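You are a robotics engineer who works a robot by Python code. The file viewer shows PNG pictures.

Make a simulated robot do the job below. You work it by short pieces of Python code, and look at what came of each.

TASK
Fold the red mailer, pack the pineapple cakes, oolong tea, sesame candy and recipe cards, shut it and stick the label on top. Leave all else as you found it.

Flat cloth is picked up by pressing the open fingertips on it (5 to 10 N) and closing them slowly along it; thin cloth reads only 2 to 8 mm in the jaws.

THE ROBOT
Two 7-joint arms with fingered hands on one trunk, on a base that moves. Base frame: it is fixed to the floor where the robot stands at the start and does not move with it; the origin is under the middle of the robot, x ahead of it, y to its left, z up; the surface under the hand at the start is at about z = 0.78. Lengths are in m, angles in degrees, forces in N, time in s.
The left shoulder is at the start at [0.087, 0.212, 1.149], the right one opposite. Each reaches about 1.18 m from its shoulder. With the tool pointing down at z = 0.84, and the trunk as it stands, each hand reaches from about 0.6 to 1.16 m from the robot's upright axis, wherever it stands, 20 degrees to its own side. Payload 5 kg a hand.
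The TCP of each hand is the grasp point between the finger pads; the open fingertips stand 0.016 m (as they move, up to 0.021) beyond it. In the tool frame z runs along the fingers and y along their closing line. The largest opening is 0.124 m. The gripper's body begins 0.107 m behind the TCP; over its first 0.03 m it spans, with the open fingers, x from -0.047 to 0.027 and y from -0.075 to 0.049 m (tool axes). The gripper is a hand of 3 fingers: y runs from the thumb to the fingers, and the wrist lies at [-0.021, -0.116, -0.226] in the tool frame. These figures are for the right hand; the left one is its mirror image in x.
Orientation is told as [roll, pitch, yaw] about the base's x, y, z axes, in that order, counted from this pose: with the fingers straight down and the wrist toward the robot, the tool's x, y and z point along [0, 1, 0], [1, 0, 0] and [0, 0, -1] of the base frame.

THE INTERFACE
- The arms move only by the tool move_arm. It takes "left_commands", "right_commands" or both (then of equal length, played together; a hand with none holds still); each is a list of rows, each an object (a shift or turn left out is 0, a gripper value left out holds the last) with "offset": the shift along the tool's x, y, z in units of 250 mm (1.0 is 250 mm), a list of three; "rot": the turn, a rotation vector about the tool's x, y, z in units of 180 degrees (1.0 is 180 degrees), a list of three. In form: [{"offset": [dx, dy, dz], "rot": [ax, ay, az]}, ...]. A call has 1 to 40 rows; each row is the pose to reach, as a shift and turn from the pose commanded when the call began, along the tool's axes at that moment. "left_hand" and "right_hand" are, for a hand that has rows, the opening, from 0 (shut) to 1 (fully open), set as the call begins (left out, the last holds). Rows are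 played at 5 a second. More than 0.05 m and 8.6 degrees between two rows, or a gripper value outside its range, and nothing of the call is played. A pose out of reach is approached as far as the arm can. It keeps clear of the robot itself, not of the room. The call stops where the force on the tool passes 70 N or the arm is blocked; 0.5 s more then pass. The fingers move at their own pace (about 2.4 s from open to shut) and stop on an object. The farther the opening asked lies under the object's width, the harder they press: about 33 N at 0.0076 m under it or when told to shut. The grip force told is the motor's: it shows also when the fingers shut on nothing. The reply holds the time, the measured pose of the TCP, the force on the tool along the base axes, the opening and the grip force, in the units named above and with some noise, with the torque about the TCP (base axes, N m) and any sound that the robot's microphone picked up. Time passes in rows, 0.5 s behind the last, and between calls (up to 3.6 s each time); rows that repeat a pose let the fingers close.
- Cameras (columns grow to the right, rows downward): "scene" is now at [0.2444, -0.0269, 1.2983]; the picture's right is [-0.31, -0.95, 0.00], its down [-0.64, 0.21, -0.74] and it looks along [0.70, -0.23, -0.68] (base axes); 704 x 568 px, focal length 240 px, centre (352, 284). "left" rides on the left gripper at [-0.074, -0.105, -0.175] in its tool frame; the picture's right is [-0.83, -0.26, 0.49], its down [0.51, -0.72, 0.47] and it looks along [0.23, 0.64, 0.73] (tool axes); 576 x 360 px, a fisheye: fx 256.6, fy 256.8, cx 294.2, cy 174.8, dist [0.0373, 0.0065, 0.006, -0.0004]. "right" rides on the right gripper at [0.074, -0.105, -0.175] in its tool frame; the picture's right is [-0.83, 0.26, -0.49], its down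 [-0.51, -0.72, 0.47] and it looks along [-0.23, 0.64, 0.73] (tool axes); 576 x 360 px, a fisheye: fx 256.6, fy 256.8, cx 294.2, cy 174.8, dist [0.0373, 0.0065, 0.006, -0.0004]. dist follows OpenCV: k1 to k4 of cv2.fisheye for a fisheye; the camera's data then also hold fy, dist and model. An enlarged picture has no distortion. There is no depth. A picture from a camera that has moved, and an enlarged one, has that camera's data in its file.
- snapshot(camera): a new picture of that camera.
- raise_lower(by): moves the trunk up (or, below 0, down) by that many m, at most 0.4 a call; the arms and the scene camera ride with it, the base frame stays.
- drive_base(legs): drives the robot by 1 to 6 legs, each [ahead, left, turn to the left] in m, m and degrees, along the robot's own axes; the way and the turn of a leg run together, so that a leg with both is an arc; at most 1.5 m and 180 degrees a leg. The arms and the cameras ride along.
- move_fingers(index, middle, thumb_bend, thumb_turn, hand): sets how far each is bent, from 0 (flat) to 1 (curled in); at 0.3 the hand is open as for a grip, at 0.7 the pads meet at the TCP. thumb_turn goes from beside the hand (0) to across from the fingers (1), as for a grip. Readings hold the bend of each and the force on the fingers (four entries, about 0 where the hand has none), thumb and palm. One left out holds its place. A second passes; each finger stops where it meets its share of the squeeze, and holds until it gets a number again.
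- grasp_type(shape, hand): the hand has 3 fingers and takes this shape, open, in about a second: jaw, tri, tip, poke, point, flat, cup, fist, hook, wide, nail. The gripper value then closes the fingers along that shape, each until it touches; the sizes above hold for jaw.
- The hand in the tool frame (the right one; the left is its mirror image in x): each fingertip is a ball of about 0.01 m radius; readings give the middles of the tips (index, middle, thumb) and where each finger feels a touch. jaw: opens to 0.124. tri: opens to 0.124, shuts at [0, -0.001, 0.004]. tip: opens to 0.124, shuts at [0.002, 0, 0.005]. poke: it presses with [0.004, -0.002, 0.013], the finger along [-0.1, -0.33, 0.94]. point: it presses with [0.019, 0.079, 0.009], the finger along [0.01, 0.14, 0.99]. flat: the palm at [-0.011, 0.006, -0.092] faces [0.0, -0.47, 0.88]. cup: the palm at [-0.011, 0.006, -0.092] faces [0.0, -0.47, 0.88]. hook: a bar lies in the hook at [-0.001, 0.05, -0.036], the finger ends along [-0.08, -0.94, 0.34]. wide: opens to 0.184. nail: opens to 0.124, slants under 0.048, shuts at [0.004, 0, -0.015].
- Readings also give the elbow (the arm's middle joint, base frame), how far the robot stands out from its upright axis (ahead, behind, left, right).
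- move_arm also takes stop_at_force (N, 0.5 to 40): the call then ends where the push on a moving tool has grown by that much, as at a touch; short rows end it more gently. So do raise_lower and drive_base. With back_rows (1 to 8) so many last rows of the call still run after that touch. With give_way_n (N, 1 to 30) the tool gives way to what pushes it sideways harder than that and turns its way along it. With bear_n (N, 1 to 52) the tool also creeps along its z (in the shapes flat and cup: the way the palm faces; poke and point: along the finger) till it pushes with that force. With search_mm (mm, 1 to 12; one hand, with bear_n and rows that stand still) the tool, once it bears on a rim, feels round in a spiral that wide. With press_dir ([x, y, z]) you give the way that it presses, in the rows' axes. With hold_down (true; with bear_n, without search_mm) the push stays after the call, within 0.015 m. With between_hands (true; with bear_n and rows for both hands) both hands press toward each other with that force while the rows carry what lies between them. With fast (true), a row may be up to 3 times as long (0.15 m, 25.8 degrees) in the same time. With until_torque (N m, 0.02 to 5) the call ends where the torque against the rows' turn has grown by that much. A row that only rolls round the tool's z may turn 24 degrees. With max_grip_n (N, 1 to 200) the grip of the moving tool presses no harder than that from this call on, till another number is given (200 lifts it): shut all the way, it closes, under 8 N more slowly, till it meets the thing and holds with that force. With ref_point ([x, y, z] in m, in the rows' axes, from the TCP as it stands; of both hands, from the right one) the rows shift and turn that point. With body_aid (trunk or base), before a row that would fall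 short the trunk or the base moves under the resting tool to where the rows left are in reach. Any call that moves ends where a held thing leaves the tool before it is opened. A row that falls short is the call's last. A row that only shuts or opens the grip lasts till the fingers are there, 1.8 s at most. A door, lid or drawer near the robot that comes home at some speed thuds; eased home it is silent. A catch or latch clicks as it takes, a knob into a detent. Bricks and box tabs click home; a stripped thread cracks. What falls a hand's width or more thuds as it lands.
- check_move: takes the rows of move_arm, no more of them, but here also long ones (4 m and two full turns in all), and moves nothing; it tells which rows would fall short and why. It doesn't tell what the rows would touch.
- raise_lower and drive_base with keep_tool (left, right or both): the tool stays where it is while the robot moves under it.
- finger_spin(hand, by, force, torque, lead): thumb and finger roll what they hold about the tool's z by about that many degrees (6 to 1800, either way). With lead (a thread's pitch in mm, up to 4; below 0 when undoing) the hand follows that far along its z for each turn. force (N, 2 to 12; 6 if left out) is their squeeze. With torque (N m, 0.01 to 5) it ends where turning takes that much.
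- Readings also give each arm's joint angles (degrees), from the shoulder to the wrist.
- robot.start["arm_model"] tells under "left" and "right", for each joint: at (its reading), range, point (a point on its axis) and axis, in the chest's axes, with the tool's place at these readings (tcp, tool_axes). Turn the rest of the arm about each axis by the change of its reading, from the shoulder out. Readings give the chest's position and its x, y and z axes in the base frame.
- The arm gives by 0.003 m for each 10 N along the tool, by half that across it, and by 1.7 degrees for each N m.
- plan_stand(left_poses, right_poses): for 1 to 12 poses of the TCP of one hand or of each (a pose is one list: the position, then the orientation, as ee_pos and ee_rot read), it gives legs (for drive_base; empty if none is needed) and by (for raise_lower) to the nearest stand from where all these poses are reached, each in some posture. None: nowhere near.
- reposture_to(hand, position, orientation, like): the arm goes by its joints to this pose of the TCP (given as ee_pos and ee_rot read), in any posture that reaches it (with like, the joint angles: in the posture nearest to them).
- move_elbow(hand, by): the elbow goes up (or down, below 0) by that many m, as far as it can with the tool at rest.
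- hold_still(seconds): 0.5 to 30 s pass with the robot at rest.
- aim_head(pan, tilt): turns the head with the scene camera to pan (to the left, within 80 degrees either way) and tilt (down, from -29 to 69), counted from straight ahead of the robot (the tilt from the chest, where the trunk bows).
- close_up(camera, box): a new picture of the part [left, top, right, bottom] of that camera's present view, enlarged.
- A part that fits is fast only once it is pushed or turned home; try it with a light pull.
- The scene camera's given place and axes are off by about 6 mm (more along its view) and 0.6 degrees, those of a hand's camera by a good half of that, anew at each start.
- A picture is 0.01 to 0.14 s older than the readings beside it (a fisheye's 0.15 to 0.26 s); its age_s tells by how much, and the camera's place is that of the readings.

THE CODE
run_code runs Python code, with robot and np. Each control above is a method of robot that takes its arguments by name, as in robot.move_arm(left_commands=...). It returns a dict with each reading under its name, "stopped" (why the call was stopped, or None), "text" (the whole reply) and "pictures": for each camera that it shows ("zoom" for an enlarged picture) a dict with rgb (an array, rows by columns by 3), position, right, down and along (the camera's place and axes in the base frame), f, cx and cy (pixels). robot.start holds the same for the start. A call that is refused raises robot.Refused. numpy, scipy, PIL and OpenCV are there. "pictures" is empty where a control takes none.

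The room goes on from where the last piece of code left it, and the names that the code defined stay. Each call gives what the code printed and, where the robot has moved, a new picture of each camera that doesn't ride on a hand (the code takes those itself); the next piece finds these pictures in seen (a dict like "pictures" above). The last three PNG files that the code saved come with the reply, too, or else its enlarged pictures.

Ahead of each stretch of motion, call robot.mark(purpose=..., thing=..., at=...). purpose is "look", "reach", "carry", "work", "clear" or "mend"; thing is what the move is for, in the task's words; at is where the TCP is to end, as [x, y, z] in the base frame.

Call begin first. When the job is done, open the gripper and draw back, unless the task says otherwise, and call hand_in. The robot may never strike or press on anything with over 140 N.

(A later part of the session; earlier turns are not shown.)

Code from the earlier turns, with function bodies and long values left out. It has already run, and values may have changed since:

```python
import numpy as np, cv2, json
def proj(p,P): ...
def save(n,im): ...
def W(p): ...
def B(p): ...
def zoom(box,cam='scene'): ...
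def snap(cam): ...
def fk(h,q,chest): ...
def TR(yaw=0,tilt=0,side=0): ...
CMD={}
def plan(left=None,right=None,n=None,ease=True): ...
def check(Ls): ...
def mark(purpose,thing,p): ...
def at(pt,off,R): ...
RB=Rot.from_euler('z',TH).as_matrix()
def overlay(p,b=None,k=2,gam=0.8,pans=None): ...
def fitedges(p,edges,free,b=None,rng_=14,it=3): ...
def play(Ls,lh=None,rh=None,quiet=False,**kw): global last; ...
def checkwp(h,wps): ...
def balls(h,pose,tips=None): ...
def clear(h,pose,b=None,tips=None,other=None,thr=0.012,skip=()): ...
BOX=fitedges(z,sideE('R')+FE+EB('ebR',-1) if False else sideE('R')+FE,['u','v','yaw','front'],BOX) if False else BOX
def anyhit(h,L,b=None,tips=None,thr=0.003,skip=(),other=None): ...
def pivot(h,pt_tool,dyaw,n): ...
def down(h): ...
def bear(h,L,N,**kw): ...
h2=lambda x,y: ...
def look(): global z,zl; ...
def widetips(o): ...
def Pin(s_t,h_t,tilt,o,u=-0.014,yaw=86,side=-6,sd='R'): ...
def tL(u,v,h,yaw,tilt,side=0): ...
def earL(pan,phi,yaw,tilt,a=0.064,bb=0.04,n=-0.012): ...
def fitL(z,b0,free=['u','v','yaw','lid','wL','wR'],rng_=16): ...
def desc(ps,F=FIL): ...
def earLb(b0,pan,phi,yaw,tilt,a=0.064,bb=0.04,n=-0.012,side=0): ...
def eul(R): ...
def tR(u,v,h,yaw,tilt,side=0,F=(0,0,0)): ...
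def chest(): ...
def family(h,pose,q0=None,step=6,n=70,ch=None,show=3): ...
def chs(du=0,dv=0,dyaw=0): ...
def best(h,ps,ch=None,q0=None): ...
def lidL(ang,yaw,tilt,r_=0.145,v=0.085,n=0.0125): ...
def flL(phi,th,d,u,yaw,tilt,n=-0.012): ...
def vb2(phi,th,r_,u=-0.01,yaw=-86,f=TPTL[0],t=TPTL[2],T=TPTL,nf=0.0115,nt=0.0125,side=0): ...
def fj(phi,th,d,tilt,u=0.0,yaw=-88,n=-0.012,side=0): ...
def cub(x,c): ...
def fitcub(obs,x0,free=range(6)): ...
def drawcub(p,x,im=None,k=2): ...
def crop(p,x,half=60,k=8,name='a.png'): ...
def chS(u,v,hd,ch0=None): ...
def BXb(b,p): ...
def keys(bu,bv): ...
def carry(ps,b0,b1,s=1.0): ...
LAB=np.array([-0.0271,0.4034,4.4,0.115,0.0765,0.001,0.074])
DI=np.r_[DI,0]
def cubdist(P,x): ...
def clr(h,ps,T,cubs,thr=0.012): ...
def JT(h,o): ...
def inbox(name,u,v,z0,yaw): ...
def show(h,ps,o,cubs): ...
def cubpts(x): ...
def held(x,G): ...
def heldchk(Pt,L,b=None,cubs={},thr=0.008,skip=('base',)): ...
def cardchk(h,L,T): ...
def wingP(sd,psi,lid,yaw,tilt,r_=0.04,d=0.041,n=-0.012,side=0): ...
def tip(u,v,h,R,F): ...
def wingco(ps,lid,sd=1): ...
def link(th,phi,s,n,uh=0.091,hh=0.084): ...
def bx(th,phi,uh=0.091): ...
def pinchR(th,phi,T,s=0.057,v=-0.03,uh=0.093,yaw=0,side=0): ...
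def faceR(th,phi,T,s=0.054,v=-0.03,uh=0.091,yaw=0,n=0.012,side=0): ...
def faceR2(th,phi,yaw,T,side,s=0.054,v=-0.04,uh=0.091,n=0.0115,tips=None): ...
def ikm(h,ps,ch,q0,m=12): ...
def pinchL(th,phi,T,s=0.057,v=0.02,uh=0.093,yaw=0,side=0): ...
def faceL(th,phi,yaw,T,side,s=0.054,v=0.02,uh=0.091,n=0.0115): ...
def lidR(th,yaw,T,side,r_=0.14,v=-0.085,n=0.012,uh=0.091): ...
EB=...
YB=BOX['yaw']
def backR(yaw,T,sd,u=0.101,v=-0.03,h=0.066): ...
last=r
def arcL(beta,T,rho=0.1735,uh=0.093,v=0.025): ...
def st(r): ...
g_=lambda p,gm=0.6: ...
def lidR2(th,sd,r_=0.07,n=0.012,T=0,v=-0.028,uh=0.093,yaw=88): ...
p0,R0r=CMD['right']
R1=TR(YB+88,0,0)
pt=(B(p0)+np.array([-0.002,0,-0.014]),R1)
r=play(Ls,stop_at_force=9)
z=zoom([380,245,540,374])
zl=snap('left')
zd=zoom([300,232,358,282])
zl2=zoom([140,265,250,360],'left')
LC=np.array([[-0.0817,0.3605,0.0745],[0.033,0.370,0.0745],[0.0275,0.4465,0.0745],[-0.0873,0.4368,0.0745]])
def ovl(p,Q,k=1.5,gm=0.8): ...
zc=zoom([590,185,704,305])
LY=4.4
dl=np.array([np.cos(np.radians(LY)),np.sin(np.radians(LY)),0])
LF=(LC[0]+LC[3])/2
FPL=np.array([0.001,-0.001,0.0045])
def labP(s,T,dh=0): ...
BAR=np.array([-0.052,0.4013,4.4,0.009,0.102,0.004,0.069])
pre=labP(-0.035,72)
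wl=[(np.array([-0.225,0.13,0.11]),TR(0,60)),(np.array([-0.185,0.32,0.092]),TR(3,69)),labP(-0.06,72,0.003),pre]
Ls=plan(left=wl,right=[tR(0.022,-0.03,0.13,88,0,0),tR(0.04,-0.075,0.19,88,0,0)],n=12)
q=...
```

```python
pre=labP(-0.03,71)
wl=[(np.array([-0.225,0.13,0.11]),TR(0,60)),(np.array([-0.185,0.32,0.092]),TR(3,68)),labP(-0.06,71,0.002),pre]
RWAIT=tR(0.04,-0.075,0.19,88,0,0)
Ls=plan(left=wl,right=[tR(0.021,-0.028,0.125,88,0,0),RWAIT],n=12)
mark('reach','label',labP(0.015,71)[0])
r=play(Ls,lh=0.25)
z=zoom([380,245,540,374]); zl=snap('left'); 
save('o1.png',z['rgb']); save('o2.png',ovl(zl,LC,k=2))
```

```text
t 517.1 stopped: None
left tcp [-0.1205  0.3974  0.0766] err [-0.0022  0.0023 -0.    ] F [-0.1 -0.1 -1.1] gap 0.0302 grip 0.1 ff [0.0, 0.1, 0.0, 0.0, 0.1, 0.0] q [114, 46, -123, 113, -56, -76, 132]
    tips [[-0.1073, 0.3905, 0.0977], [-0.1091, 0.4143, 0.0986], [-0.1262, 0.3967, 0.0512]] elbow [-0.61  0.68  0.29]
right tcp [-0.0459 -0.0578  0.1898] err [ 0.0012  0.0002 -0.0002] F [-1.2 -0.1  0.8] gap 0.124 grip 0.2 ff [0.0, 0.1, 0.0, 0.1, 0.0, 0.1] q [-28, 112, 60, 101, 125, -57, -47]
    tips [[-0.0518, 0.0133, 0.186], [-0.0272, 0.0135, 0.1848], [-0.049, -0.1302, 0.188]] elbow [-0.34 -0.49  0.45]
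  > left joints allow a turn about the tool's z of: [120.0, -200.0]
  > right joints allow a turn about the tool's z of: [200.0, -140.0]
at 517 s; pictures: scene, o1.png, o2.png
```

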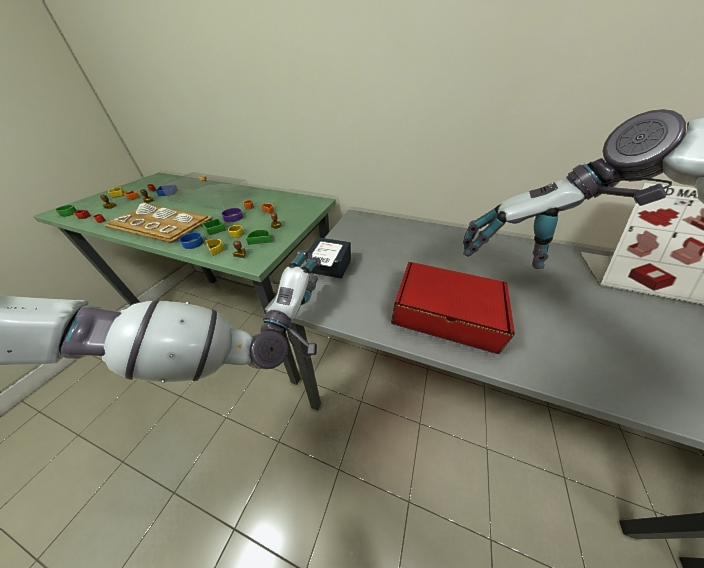

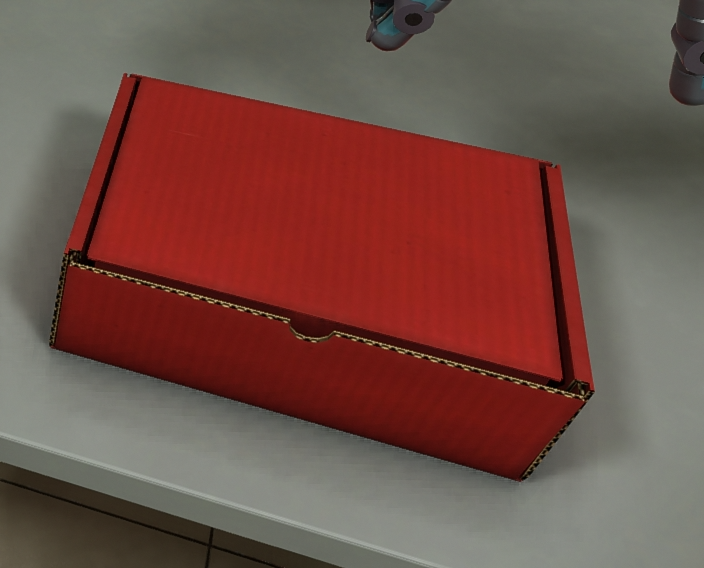

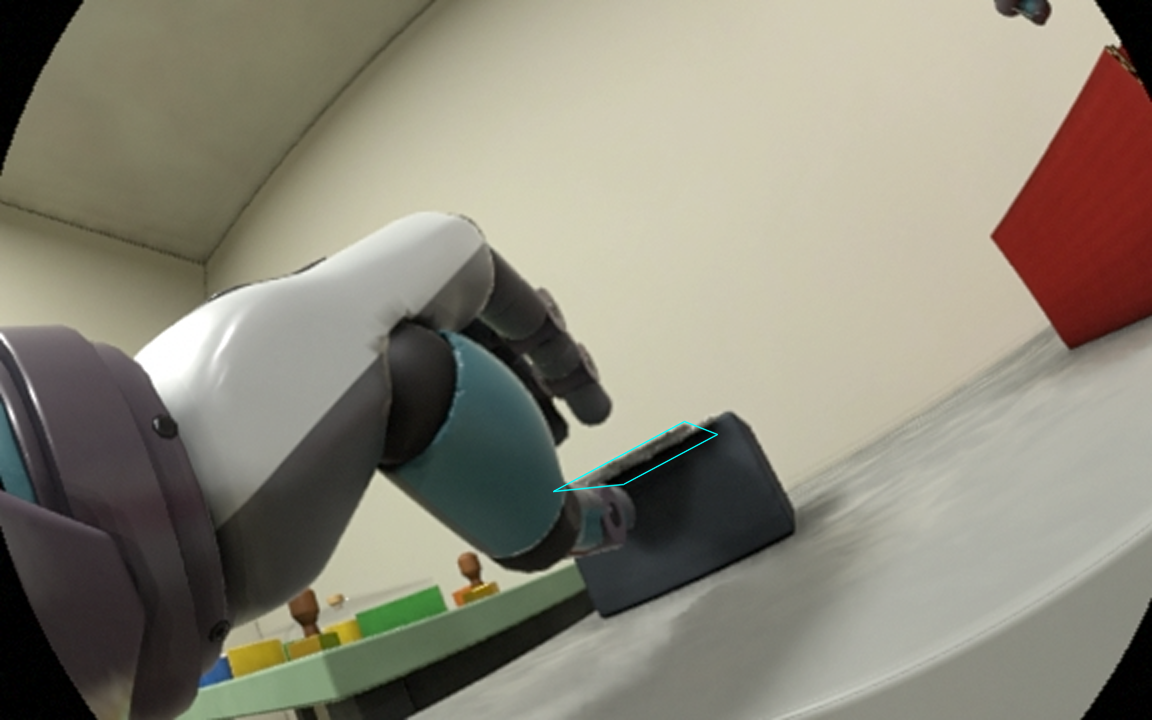

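```python
pg=labP(0.0155,71)
Ls=plan(left=[pg],n=4,ease=False); Ls['right']=[CMD['right']]*len(Ls['left'])
mark('reach','label',pg[0])
r=play(Ls,rh=0.3)
zd=zoom([300,232,358,282]); save('o1.png',ovl(zd,LC)); zl=zoom([240,170,400,300],'left'); save('o2.png',ovl(zl,LC,gm=0.6))
```

```text
t 518.4 stopped: None
left tcp [-0.0755  0.4016  0.0741] err [-0.0026  0.003  -0.0025] F [1.2 0.3 0.6] gap 0.0302 grip 0.1 ff [0.0, 0.1, 0.1, 0.0, 0.0, 0.0] q [114, 43, -121, 107, -55, -74, 134]
    tips [[-0.0623, 0.3946, 0.0952], [-0.0641, 0.4185, 0.0961], [-0.0812, 0.4009, 0.0487]] elbow [-0.58  0.66  0.29]
right tcp [-0.0456 -0.0579  0.1895] err [ 0.0015  0.     -0.0005] F [-0.3 -0.4  0.6] gap 0.0604 grip 0.2 ff [0.1, 0.0, 0.0, 0.0, 0.0, 0.1] q [-28, 112, 60, 101, 125, -57, -47]
    tips [[-0.0518, -0.0201, 0.1845], [-0.0285, -0.0207, 0.184], [-0.0476, -0.097, 0.1865]] elbow [-0.34 -0.49  0.45]
  > left joints allow a turn about the tool's z of: [120.0, -200.0]
  > right joints allow a turn about the tool's z of: [200.0, -140.0]
at 519 s; pictures: scene, o1.png, o2.png
```

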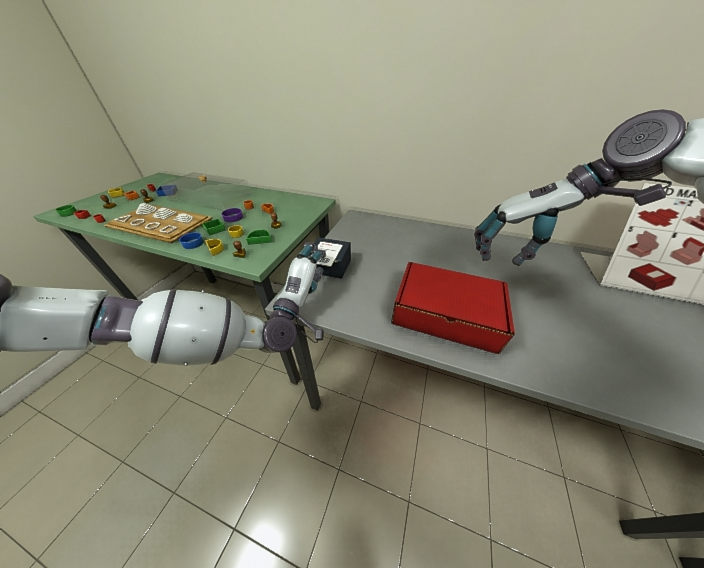

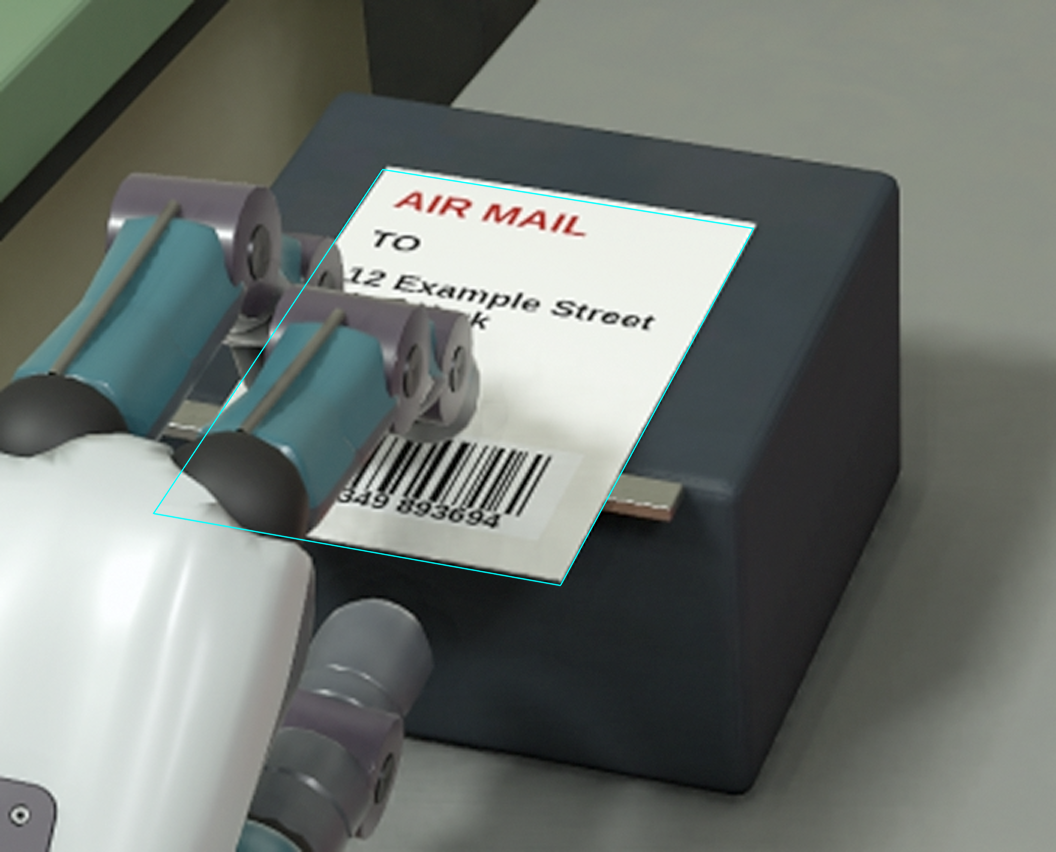

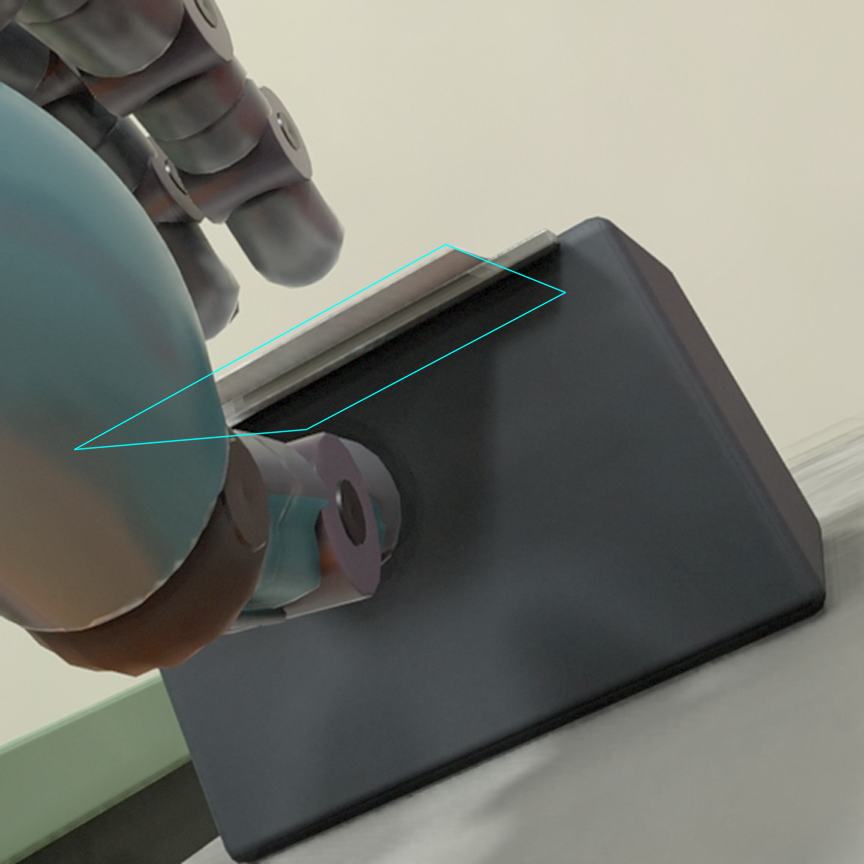

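```python
p0,R0l=CMD['left']; tgt=(p0+RB@np.array([0.003,-0.001,0.002]),R0l)
mark('reach','label',B(tgt[0]))
r=play({'left':[tgt]*6},lh=0.0,max_grip_n=9)
print(r['left_fingertips'])
zd=zoom([300,232,358,282]); save('o1.png',ovl(zd,LC)); zl=zoom([240,170,400,300],'left'); save('o2.png',ovl(zl,LC,gm=0.6))
```

```text
t 520.4 stopped: None
left tcp [-0.0747  0.4001  0.0745] err [-0.0022 -0.0004 -0.0016] F [ 0.3 -0.5  2. ] gap 0.0 grip 7.4 ff [0.9, 2.0, 0.1, 0.0, 1.0, 0.0] q [115, 43, -122, 107, -54, -74, 134]
    tips [[-0.0664, 0.3929, 0.0823], [-0.0673, 0.4171, 0.0816], [-0.0741, 0.3999, 0.0633]] elbow [-0.58  0.66  0.29]
  > left_mean force: [-0.23, -0.05, 1.11]
  > left_touch: [[-0.0087, 0.0022, 0.008], [0.0159, 0.0012, 0.0087], [0.0003, -0.0018, -0.003]]
  > right_mean force: [-0.03, 0.09, 0.05]
  > left joints allow a turn about the tool's z of: [120.0, -200.0]
[[-0.0079, 0.0099, 0.0047], [0.0163, 0.0096, 0.006], [-0.0003, -0.0104, 0.0042]]
at 520 s; pictures: scene, o1.png, o2.png
```

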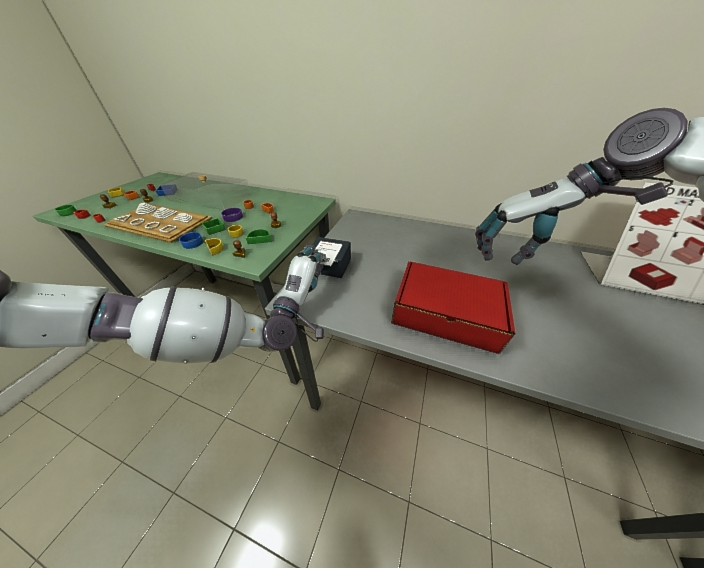

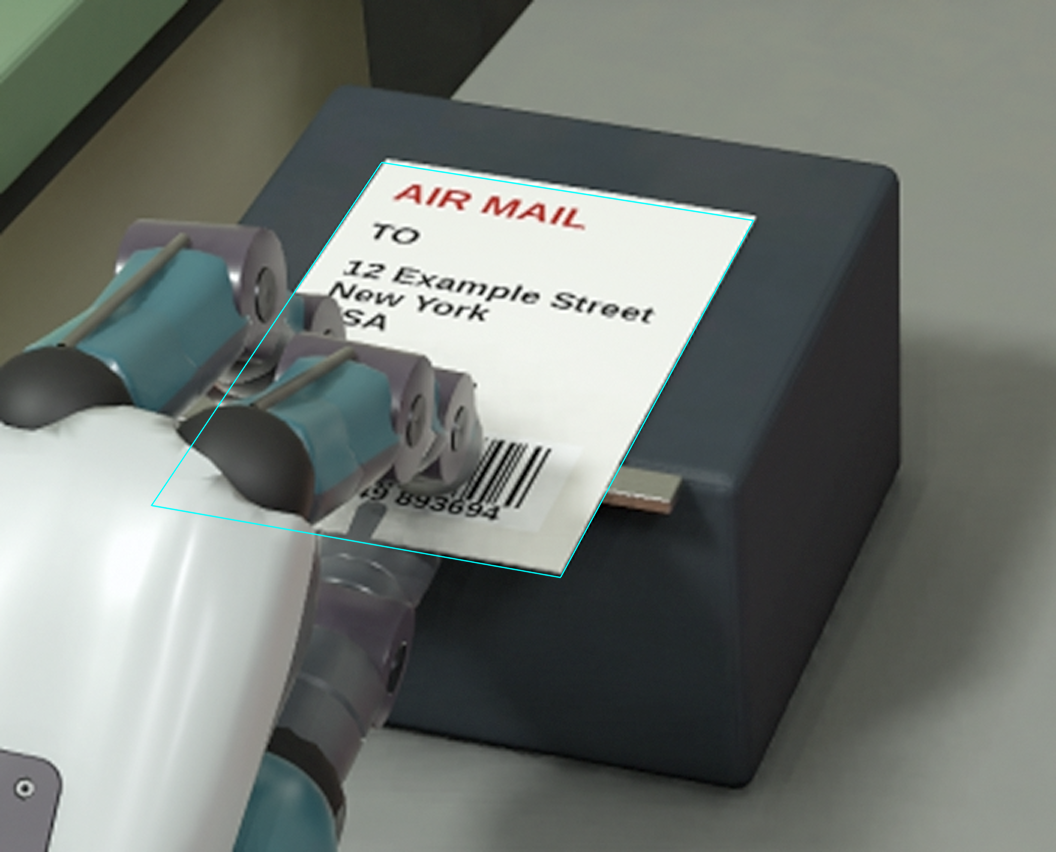

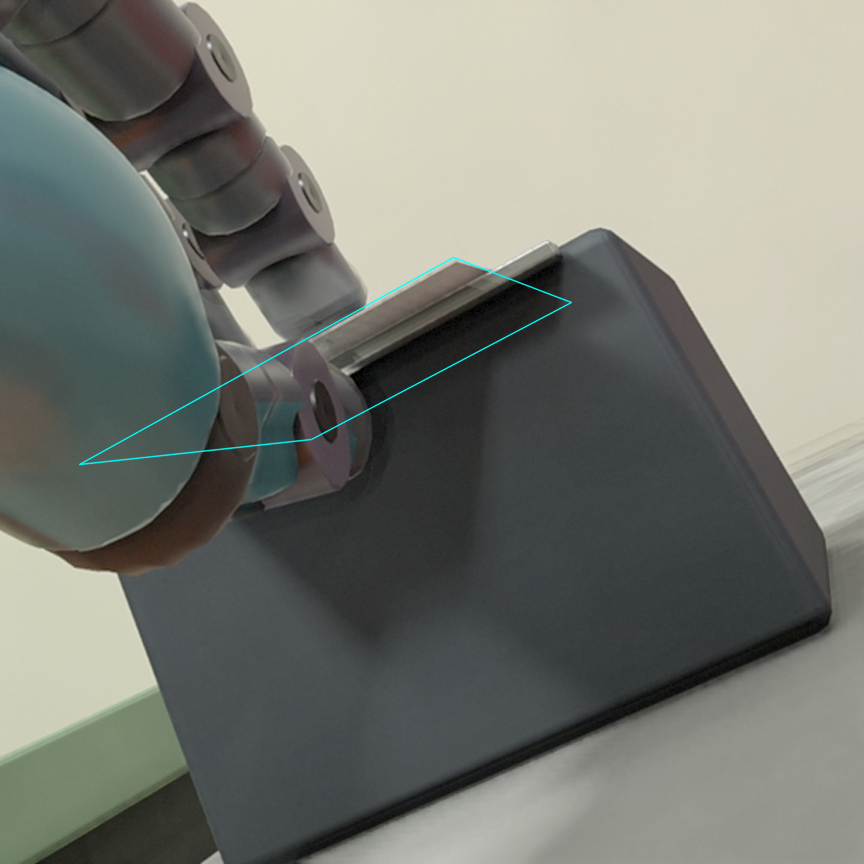

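```python
p0,R0l=CMD['left']
L=[(p0+RB@np.array(d),R0l) for d in ([0,0,0.004],[-0.001,0,0.011],[-0.003,0,0.021],[-0.006,0,0.034],[-0.009,0,0.047],[-0.011,0,0.056])]
mark('carry','label',B(L[-1][0]))
r=play({'left':L},stop_at_force=7)
print(r['left_fingertips'])
zd=zoom([290,215,370,285]); save('o1.png',ovl(zd,LC)); zl=zoom([240,150,420,320],'left'); save('o2.png',ovl(zl,LC,gm=0.6))
```

```text
t 523.3 stopped: None
left tcp [-0.086   0.4005  0.1325] err [-0.0025 -0.0001  0.0004] F [ 0.1  0.2 -0.6] gap 0.0 grip 9.0 ff [4.0, 2.6, 0.0, 0.1, 7.3, 0.0] q [119, 47, -120, 113, -51, -72, 130]
    tips [[-0.078, 0.3931, 0.1392], [-0.0807, 0.4168, 0.1369], [-0.0856, 0.401, 0.1238]] elbow [-0.6   0.68  0.32]
  > left_touch: [[-0.0085, 0.0007, 0.0039], [0.0126, 0.0, 0.0036], [-0.0002, -0.0004, 0.0025]]
  > left joints allow a turn about the tool's z of: [120.0, -200.0]
[[-0.008, 0.0087, 0.0048], [0.0158, 0.0063, 0.0048], [0.0005, -0.0081, 0.0033]]
at 523 s; pictures: scene, o1.png, o2.png
```

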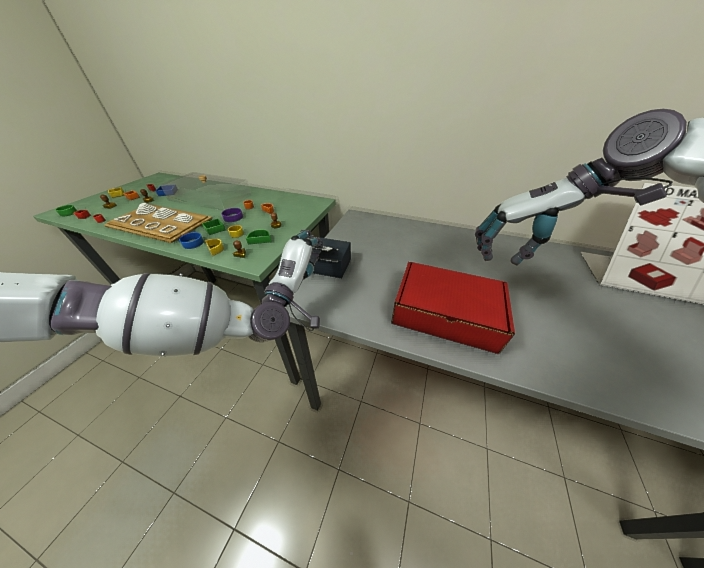

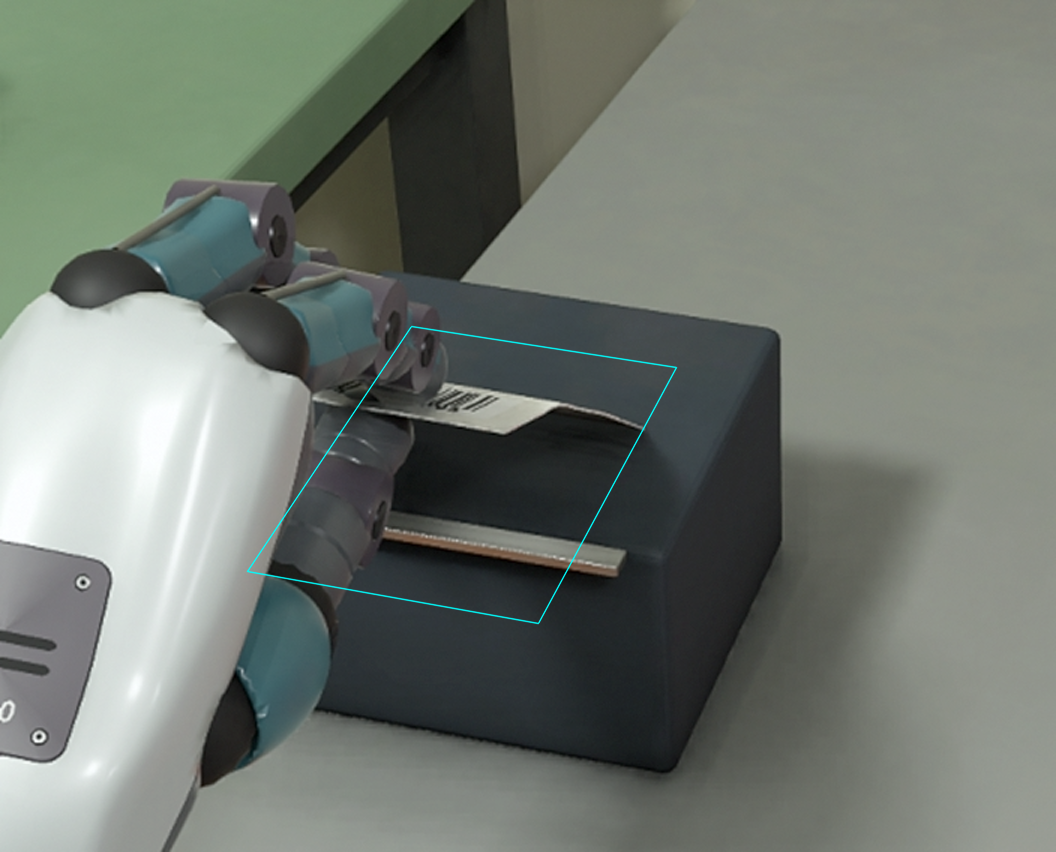

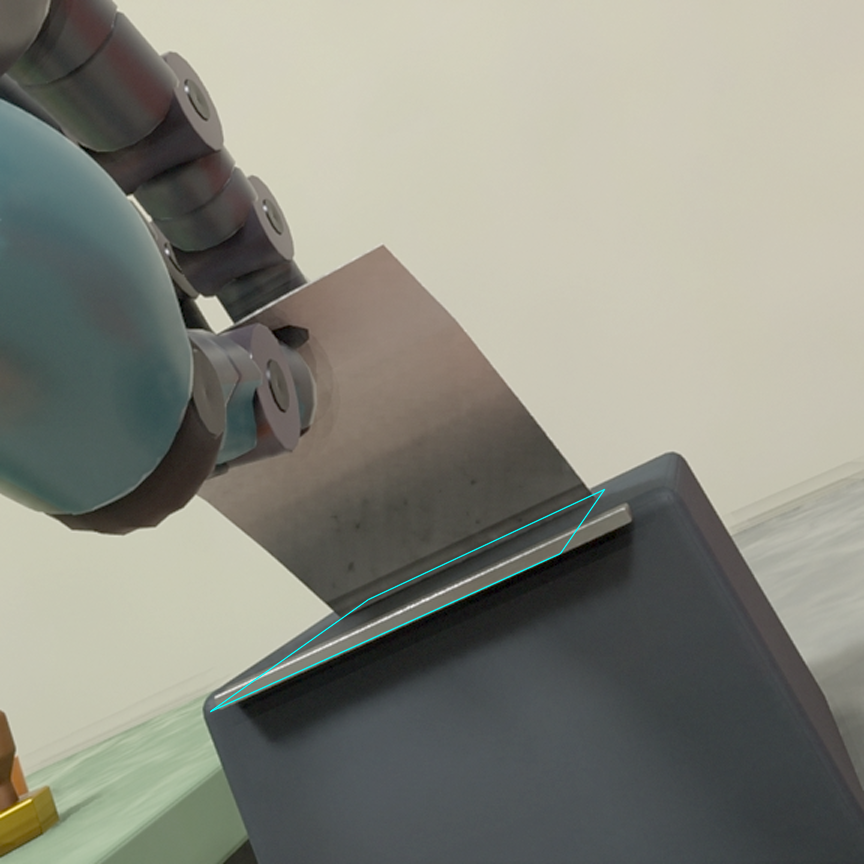

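```python
p0=B(CMD['left'][0])
hov=tR(-0.045,-0.0195,0.185,0,84,0,FPL)
wl=[(p0+[-0.002,0,0.03],TR(4.4,77)),(np.array([-0.095,0.37,0.19]),TR(4,82)),(np.array([-0.125,0.20,0.195]),TR(1.5,84)),hov]
RW3=tR(0.045,-0.15,0.19,88,0,0)
Ls=plan(left=wl,right=[RW3],n=16)
for i,(p,R) in enumerate(Ls['left']): 
    c=clear('left',(B(p),R),BOX,None,other=balls('right',(B(Ls['right'][i][0]),Ls['right'][i][1])),thr=0.03)
    if c: print(i,c)
t=check(Ls); print(t.split('\n')[0])
print(checkwp('left',wl+[tR(-0.045,-0.0195,0.112,0,65,0,FPL)]))
```

```text
every row is in reach
every row is in reach
at 523 s; pictures: scene
```

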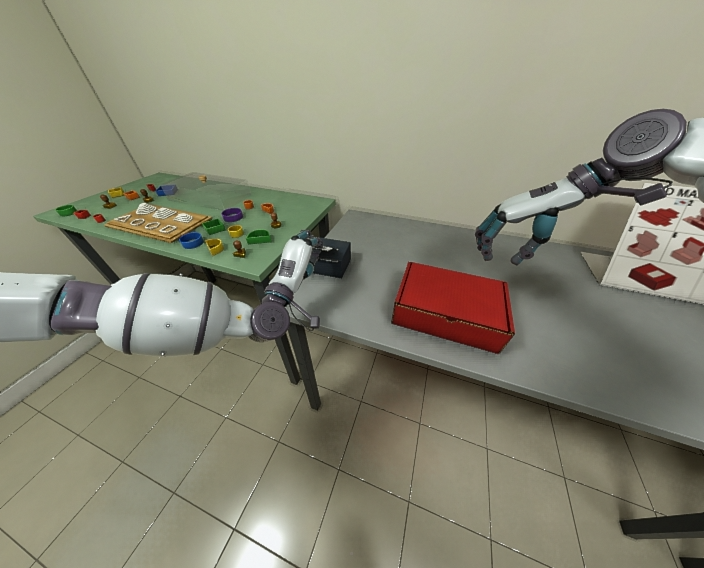

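```python
hov=tR(-0.035,0.12,0.198,0,84,0,FPL)
wl=[(p0+[-0.002,0,0.03],TR(4.4,77)),(np.array([-0.095,0.36,0.193]),TR(4,82)),hov]
Ls=plan(left=wl,n=12)
t=check(Ls); assert t.startswith('every'),t
mark('carry','label',tR(-0.045,-0.0195,0.112,0,65,0,FPL)[0])
r=play(Ls)
r=robot.hold_still(seconds=0.5); last=r
z=zoom([340,220,540,374]); zl=snap('left'); zr=snap('right')
save('o1.png',z['rgb']); save('o2.png',cv2.resize(g_(zl,0.8),None,fx=2,fy=2,interpolation=cv2.INTER_CUBIC)); save('o3.png',cv2.resize(g_(zr,0.8),None,fx=2,fy=2,interpolation=cv2.INTER_CUBIC))
```

```text
t 526.1 stopped: None
left tcp [-0.1255  0.1381  0.2013] err [-0.0014  0.0012  0.0018] F [ 0.4  0.7 -0.3] gap 0.0 grip 9.2 ff [3.9, 2.6, 0.0, 0.1, 7.3, 0.1] q [113, 24, -115, 119, -56, -92, 112]
    tips [[-0.12, 0.1301, 0.2095], [-0.1199, 0.1539, 0.2071], [-0.123, 0.1386, 0.1929]] elbow [-0.46  0.56  0.27]
  > left_touch: [[-0.0095, 0.0003, 0.0046], [0.0123, 0.0006, 0.0035], [0.0005, -0.0003, 0.0022]]
  > left joints allow a turn about the tool's z of: [240.0, -170.0]
at 527 s; pictures: scene, o1.png, o2.png, o3.png
```

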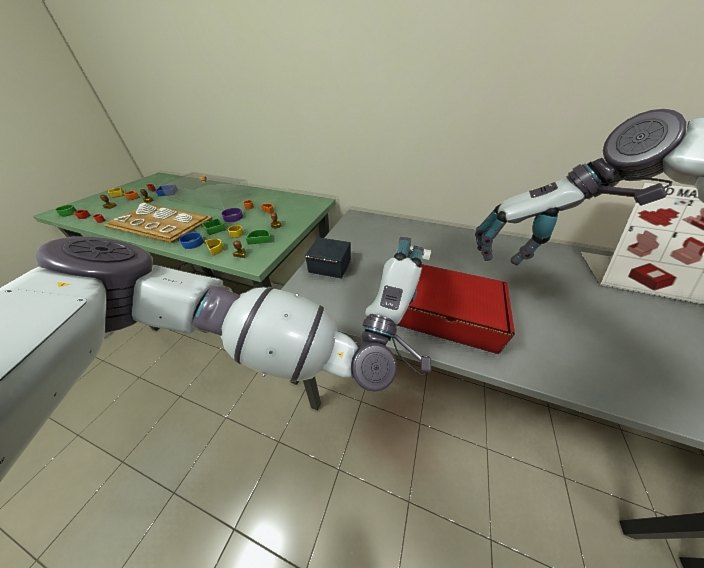

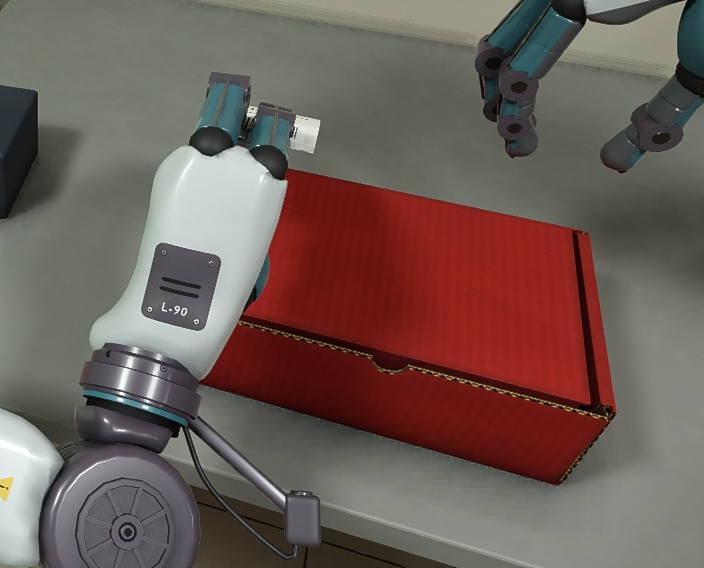

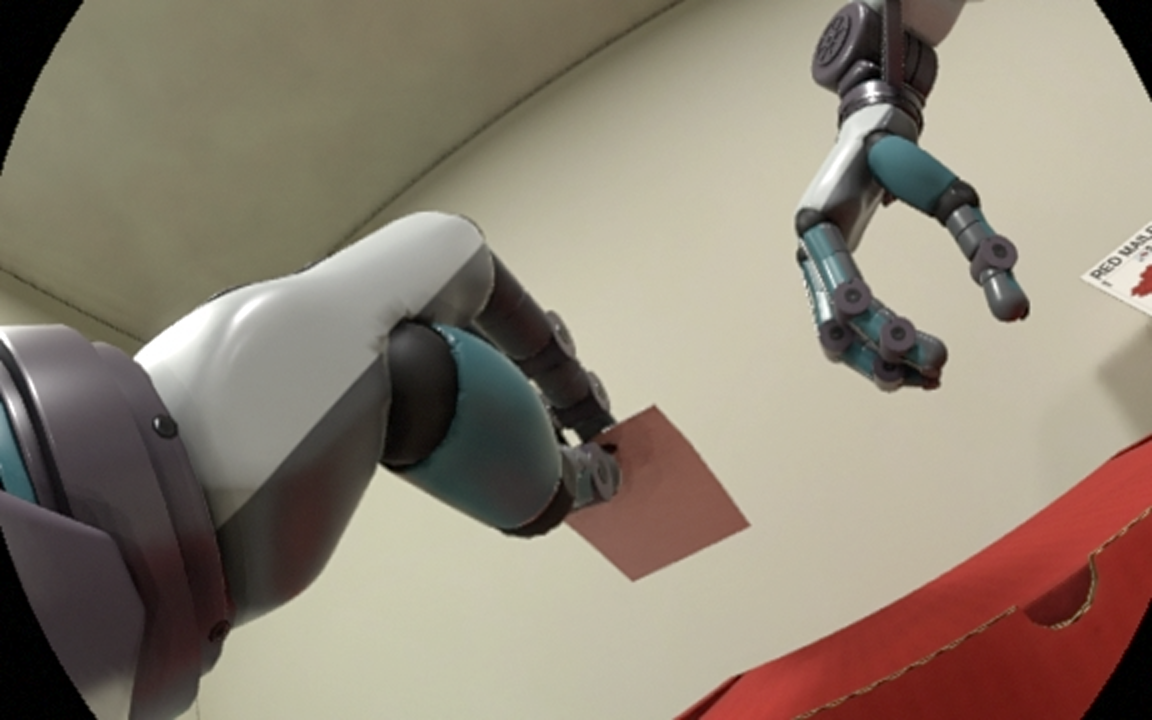

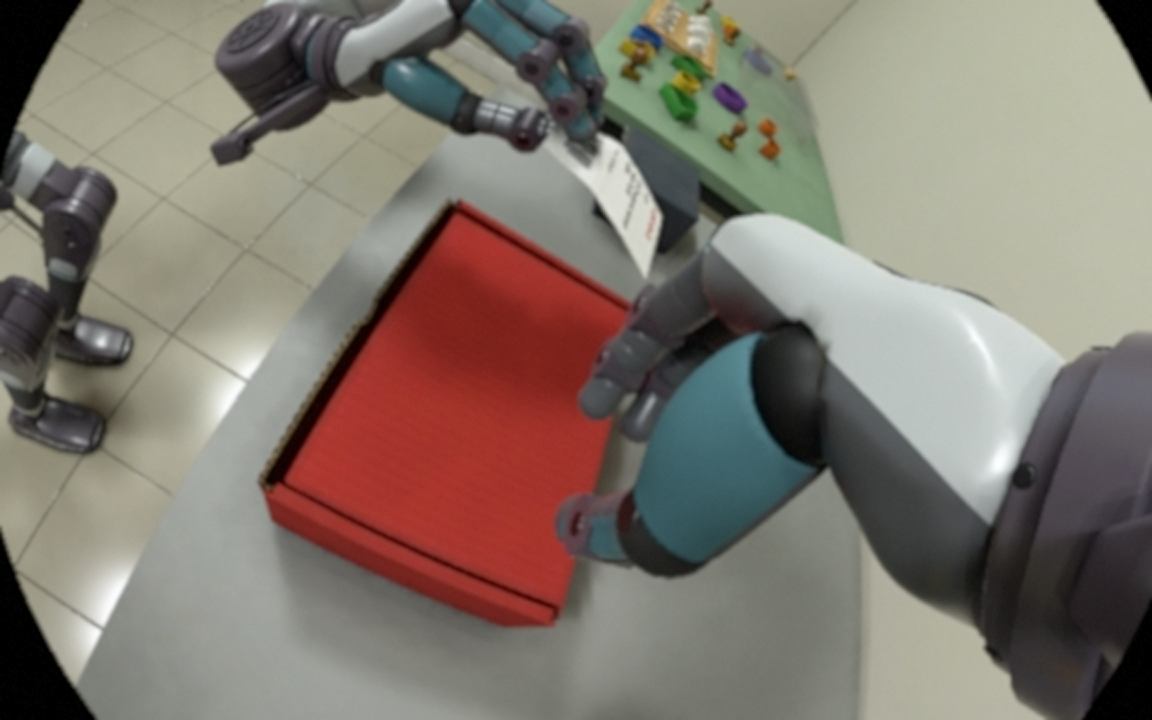

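```python
za=zoom([270,185,390,305],'left'); zb=zoom([255,45,355,145],'right')
print(za['rgb'].shape,zb['rgb'].shape)
save('o1.png',cv2.resize(g_(za,0.8),None,fx=2,fy=2,interpolation=cv2.INTER_CUBIC)); save('o2.png',cv2.resize(g_(zb,0.8),None,fx=2,fy=2,interpolation=cv2.INTER_CUBIC))
z=zoom([380,245,540,374]); b0=fitedges(z,[EB[0],EB[3],EB[4],('lid',(0.171,-0.11),(0.171,0.08))],['u','v','yaw'],BOX,rng_=12); save('o3.png',overlay(z,b0,k=2,pans=['lid','front','outR','spR']))
```

```text
(576, 576, 3) (576, 576, 3)
{'u': -0.0856, 'v': 0.0177, 'yaw': -0.6103} 27 of 36 med px 0.29
at 527 s; pictures: o1.png, o2.png, o3.png
```

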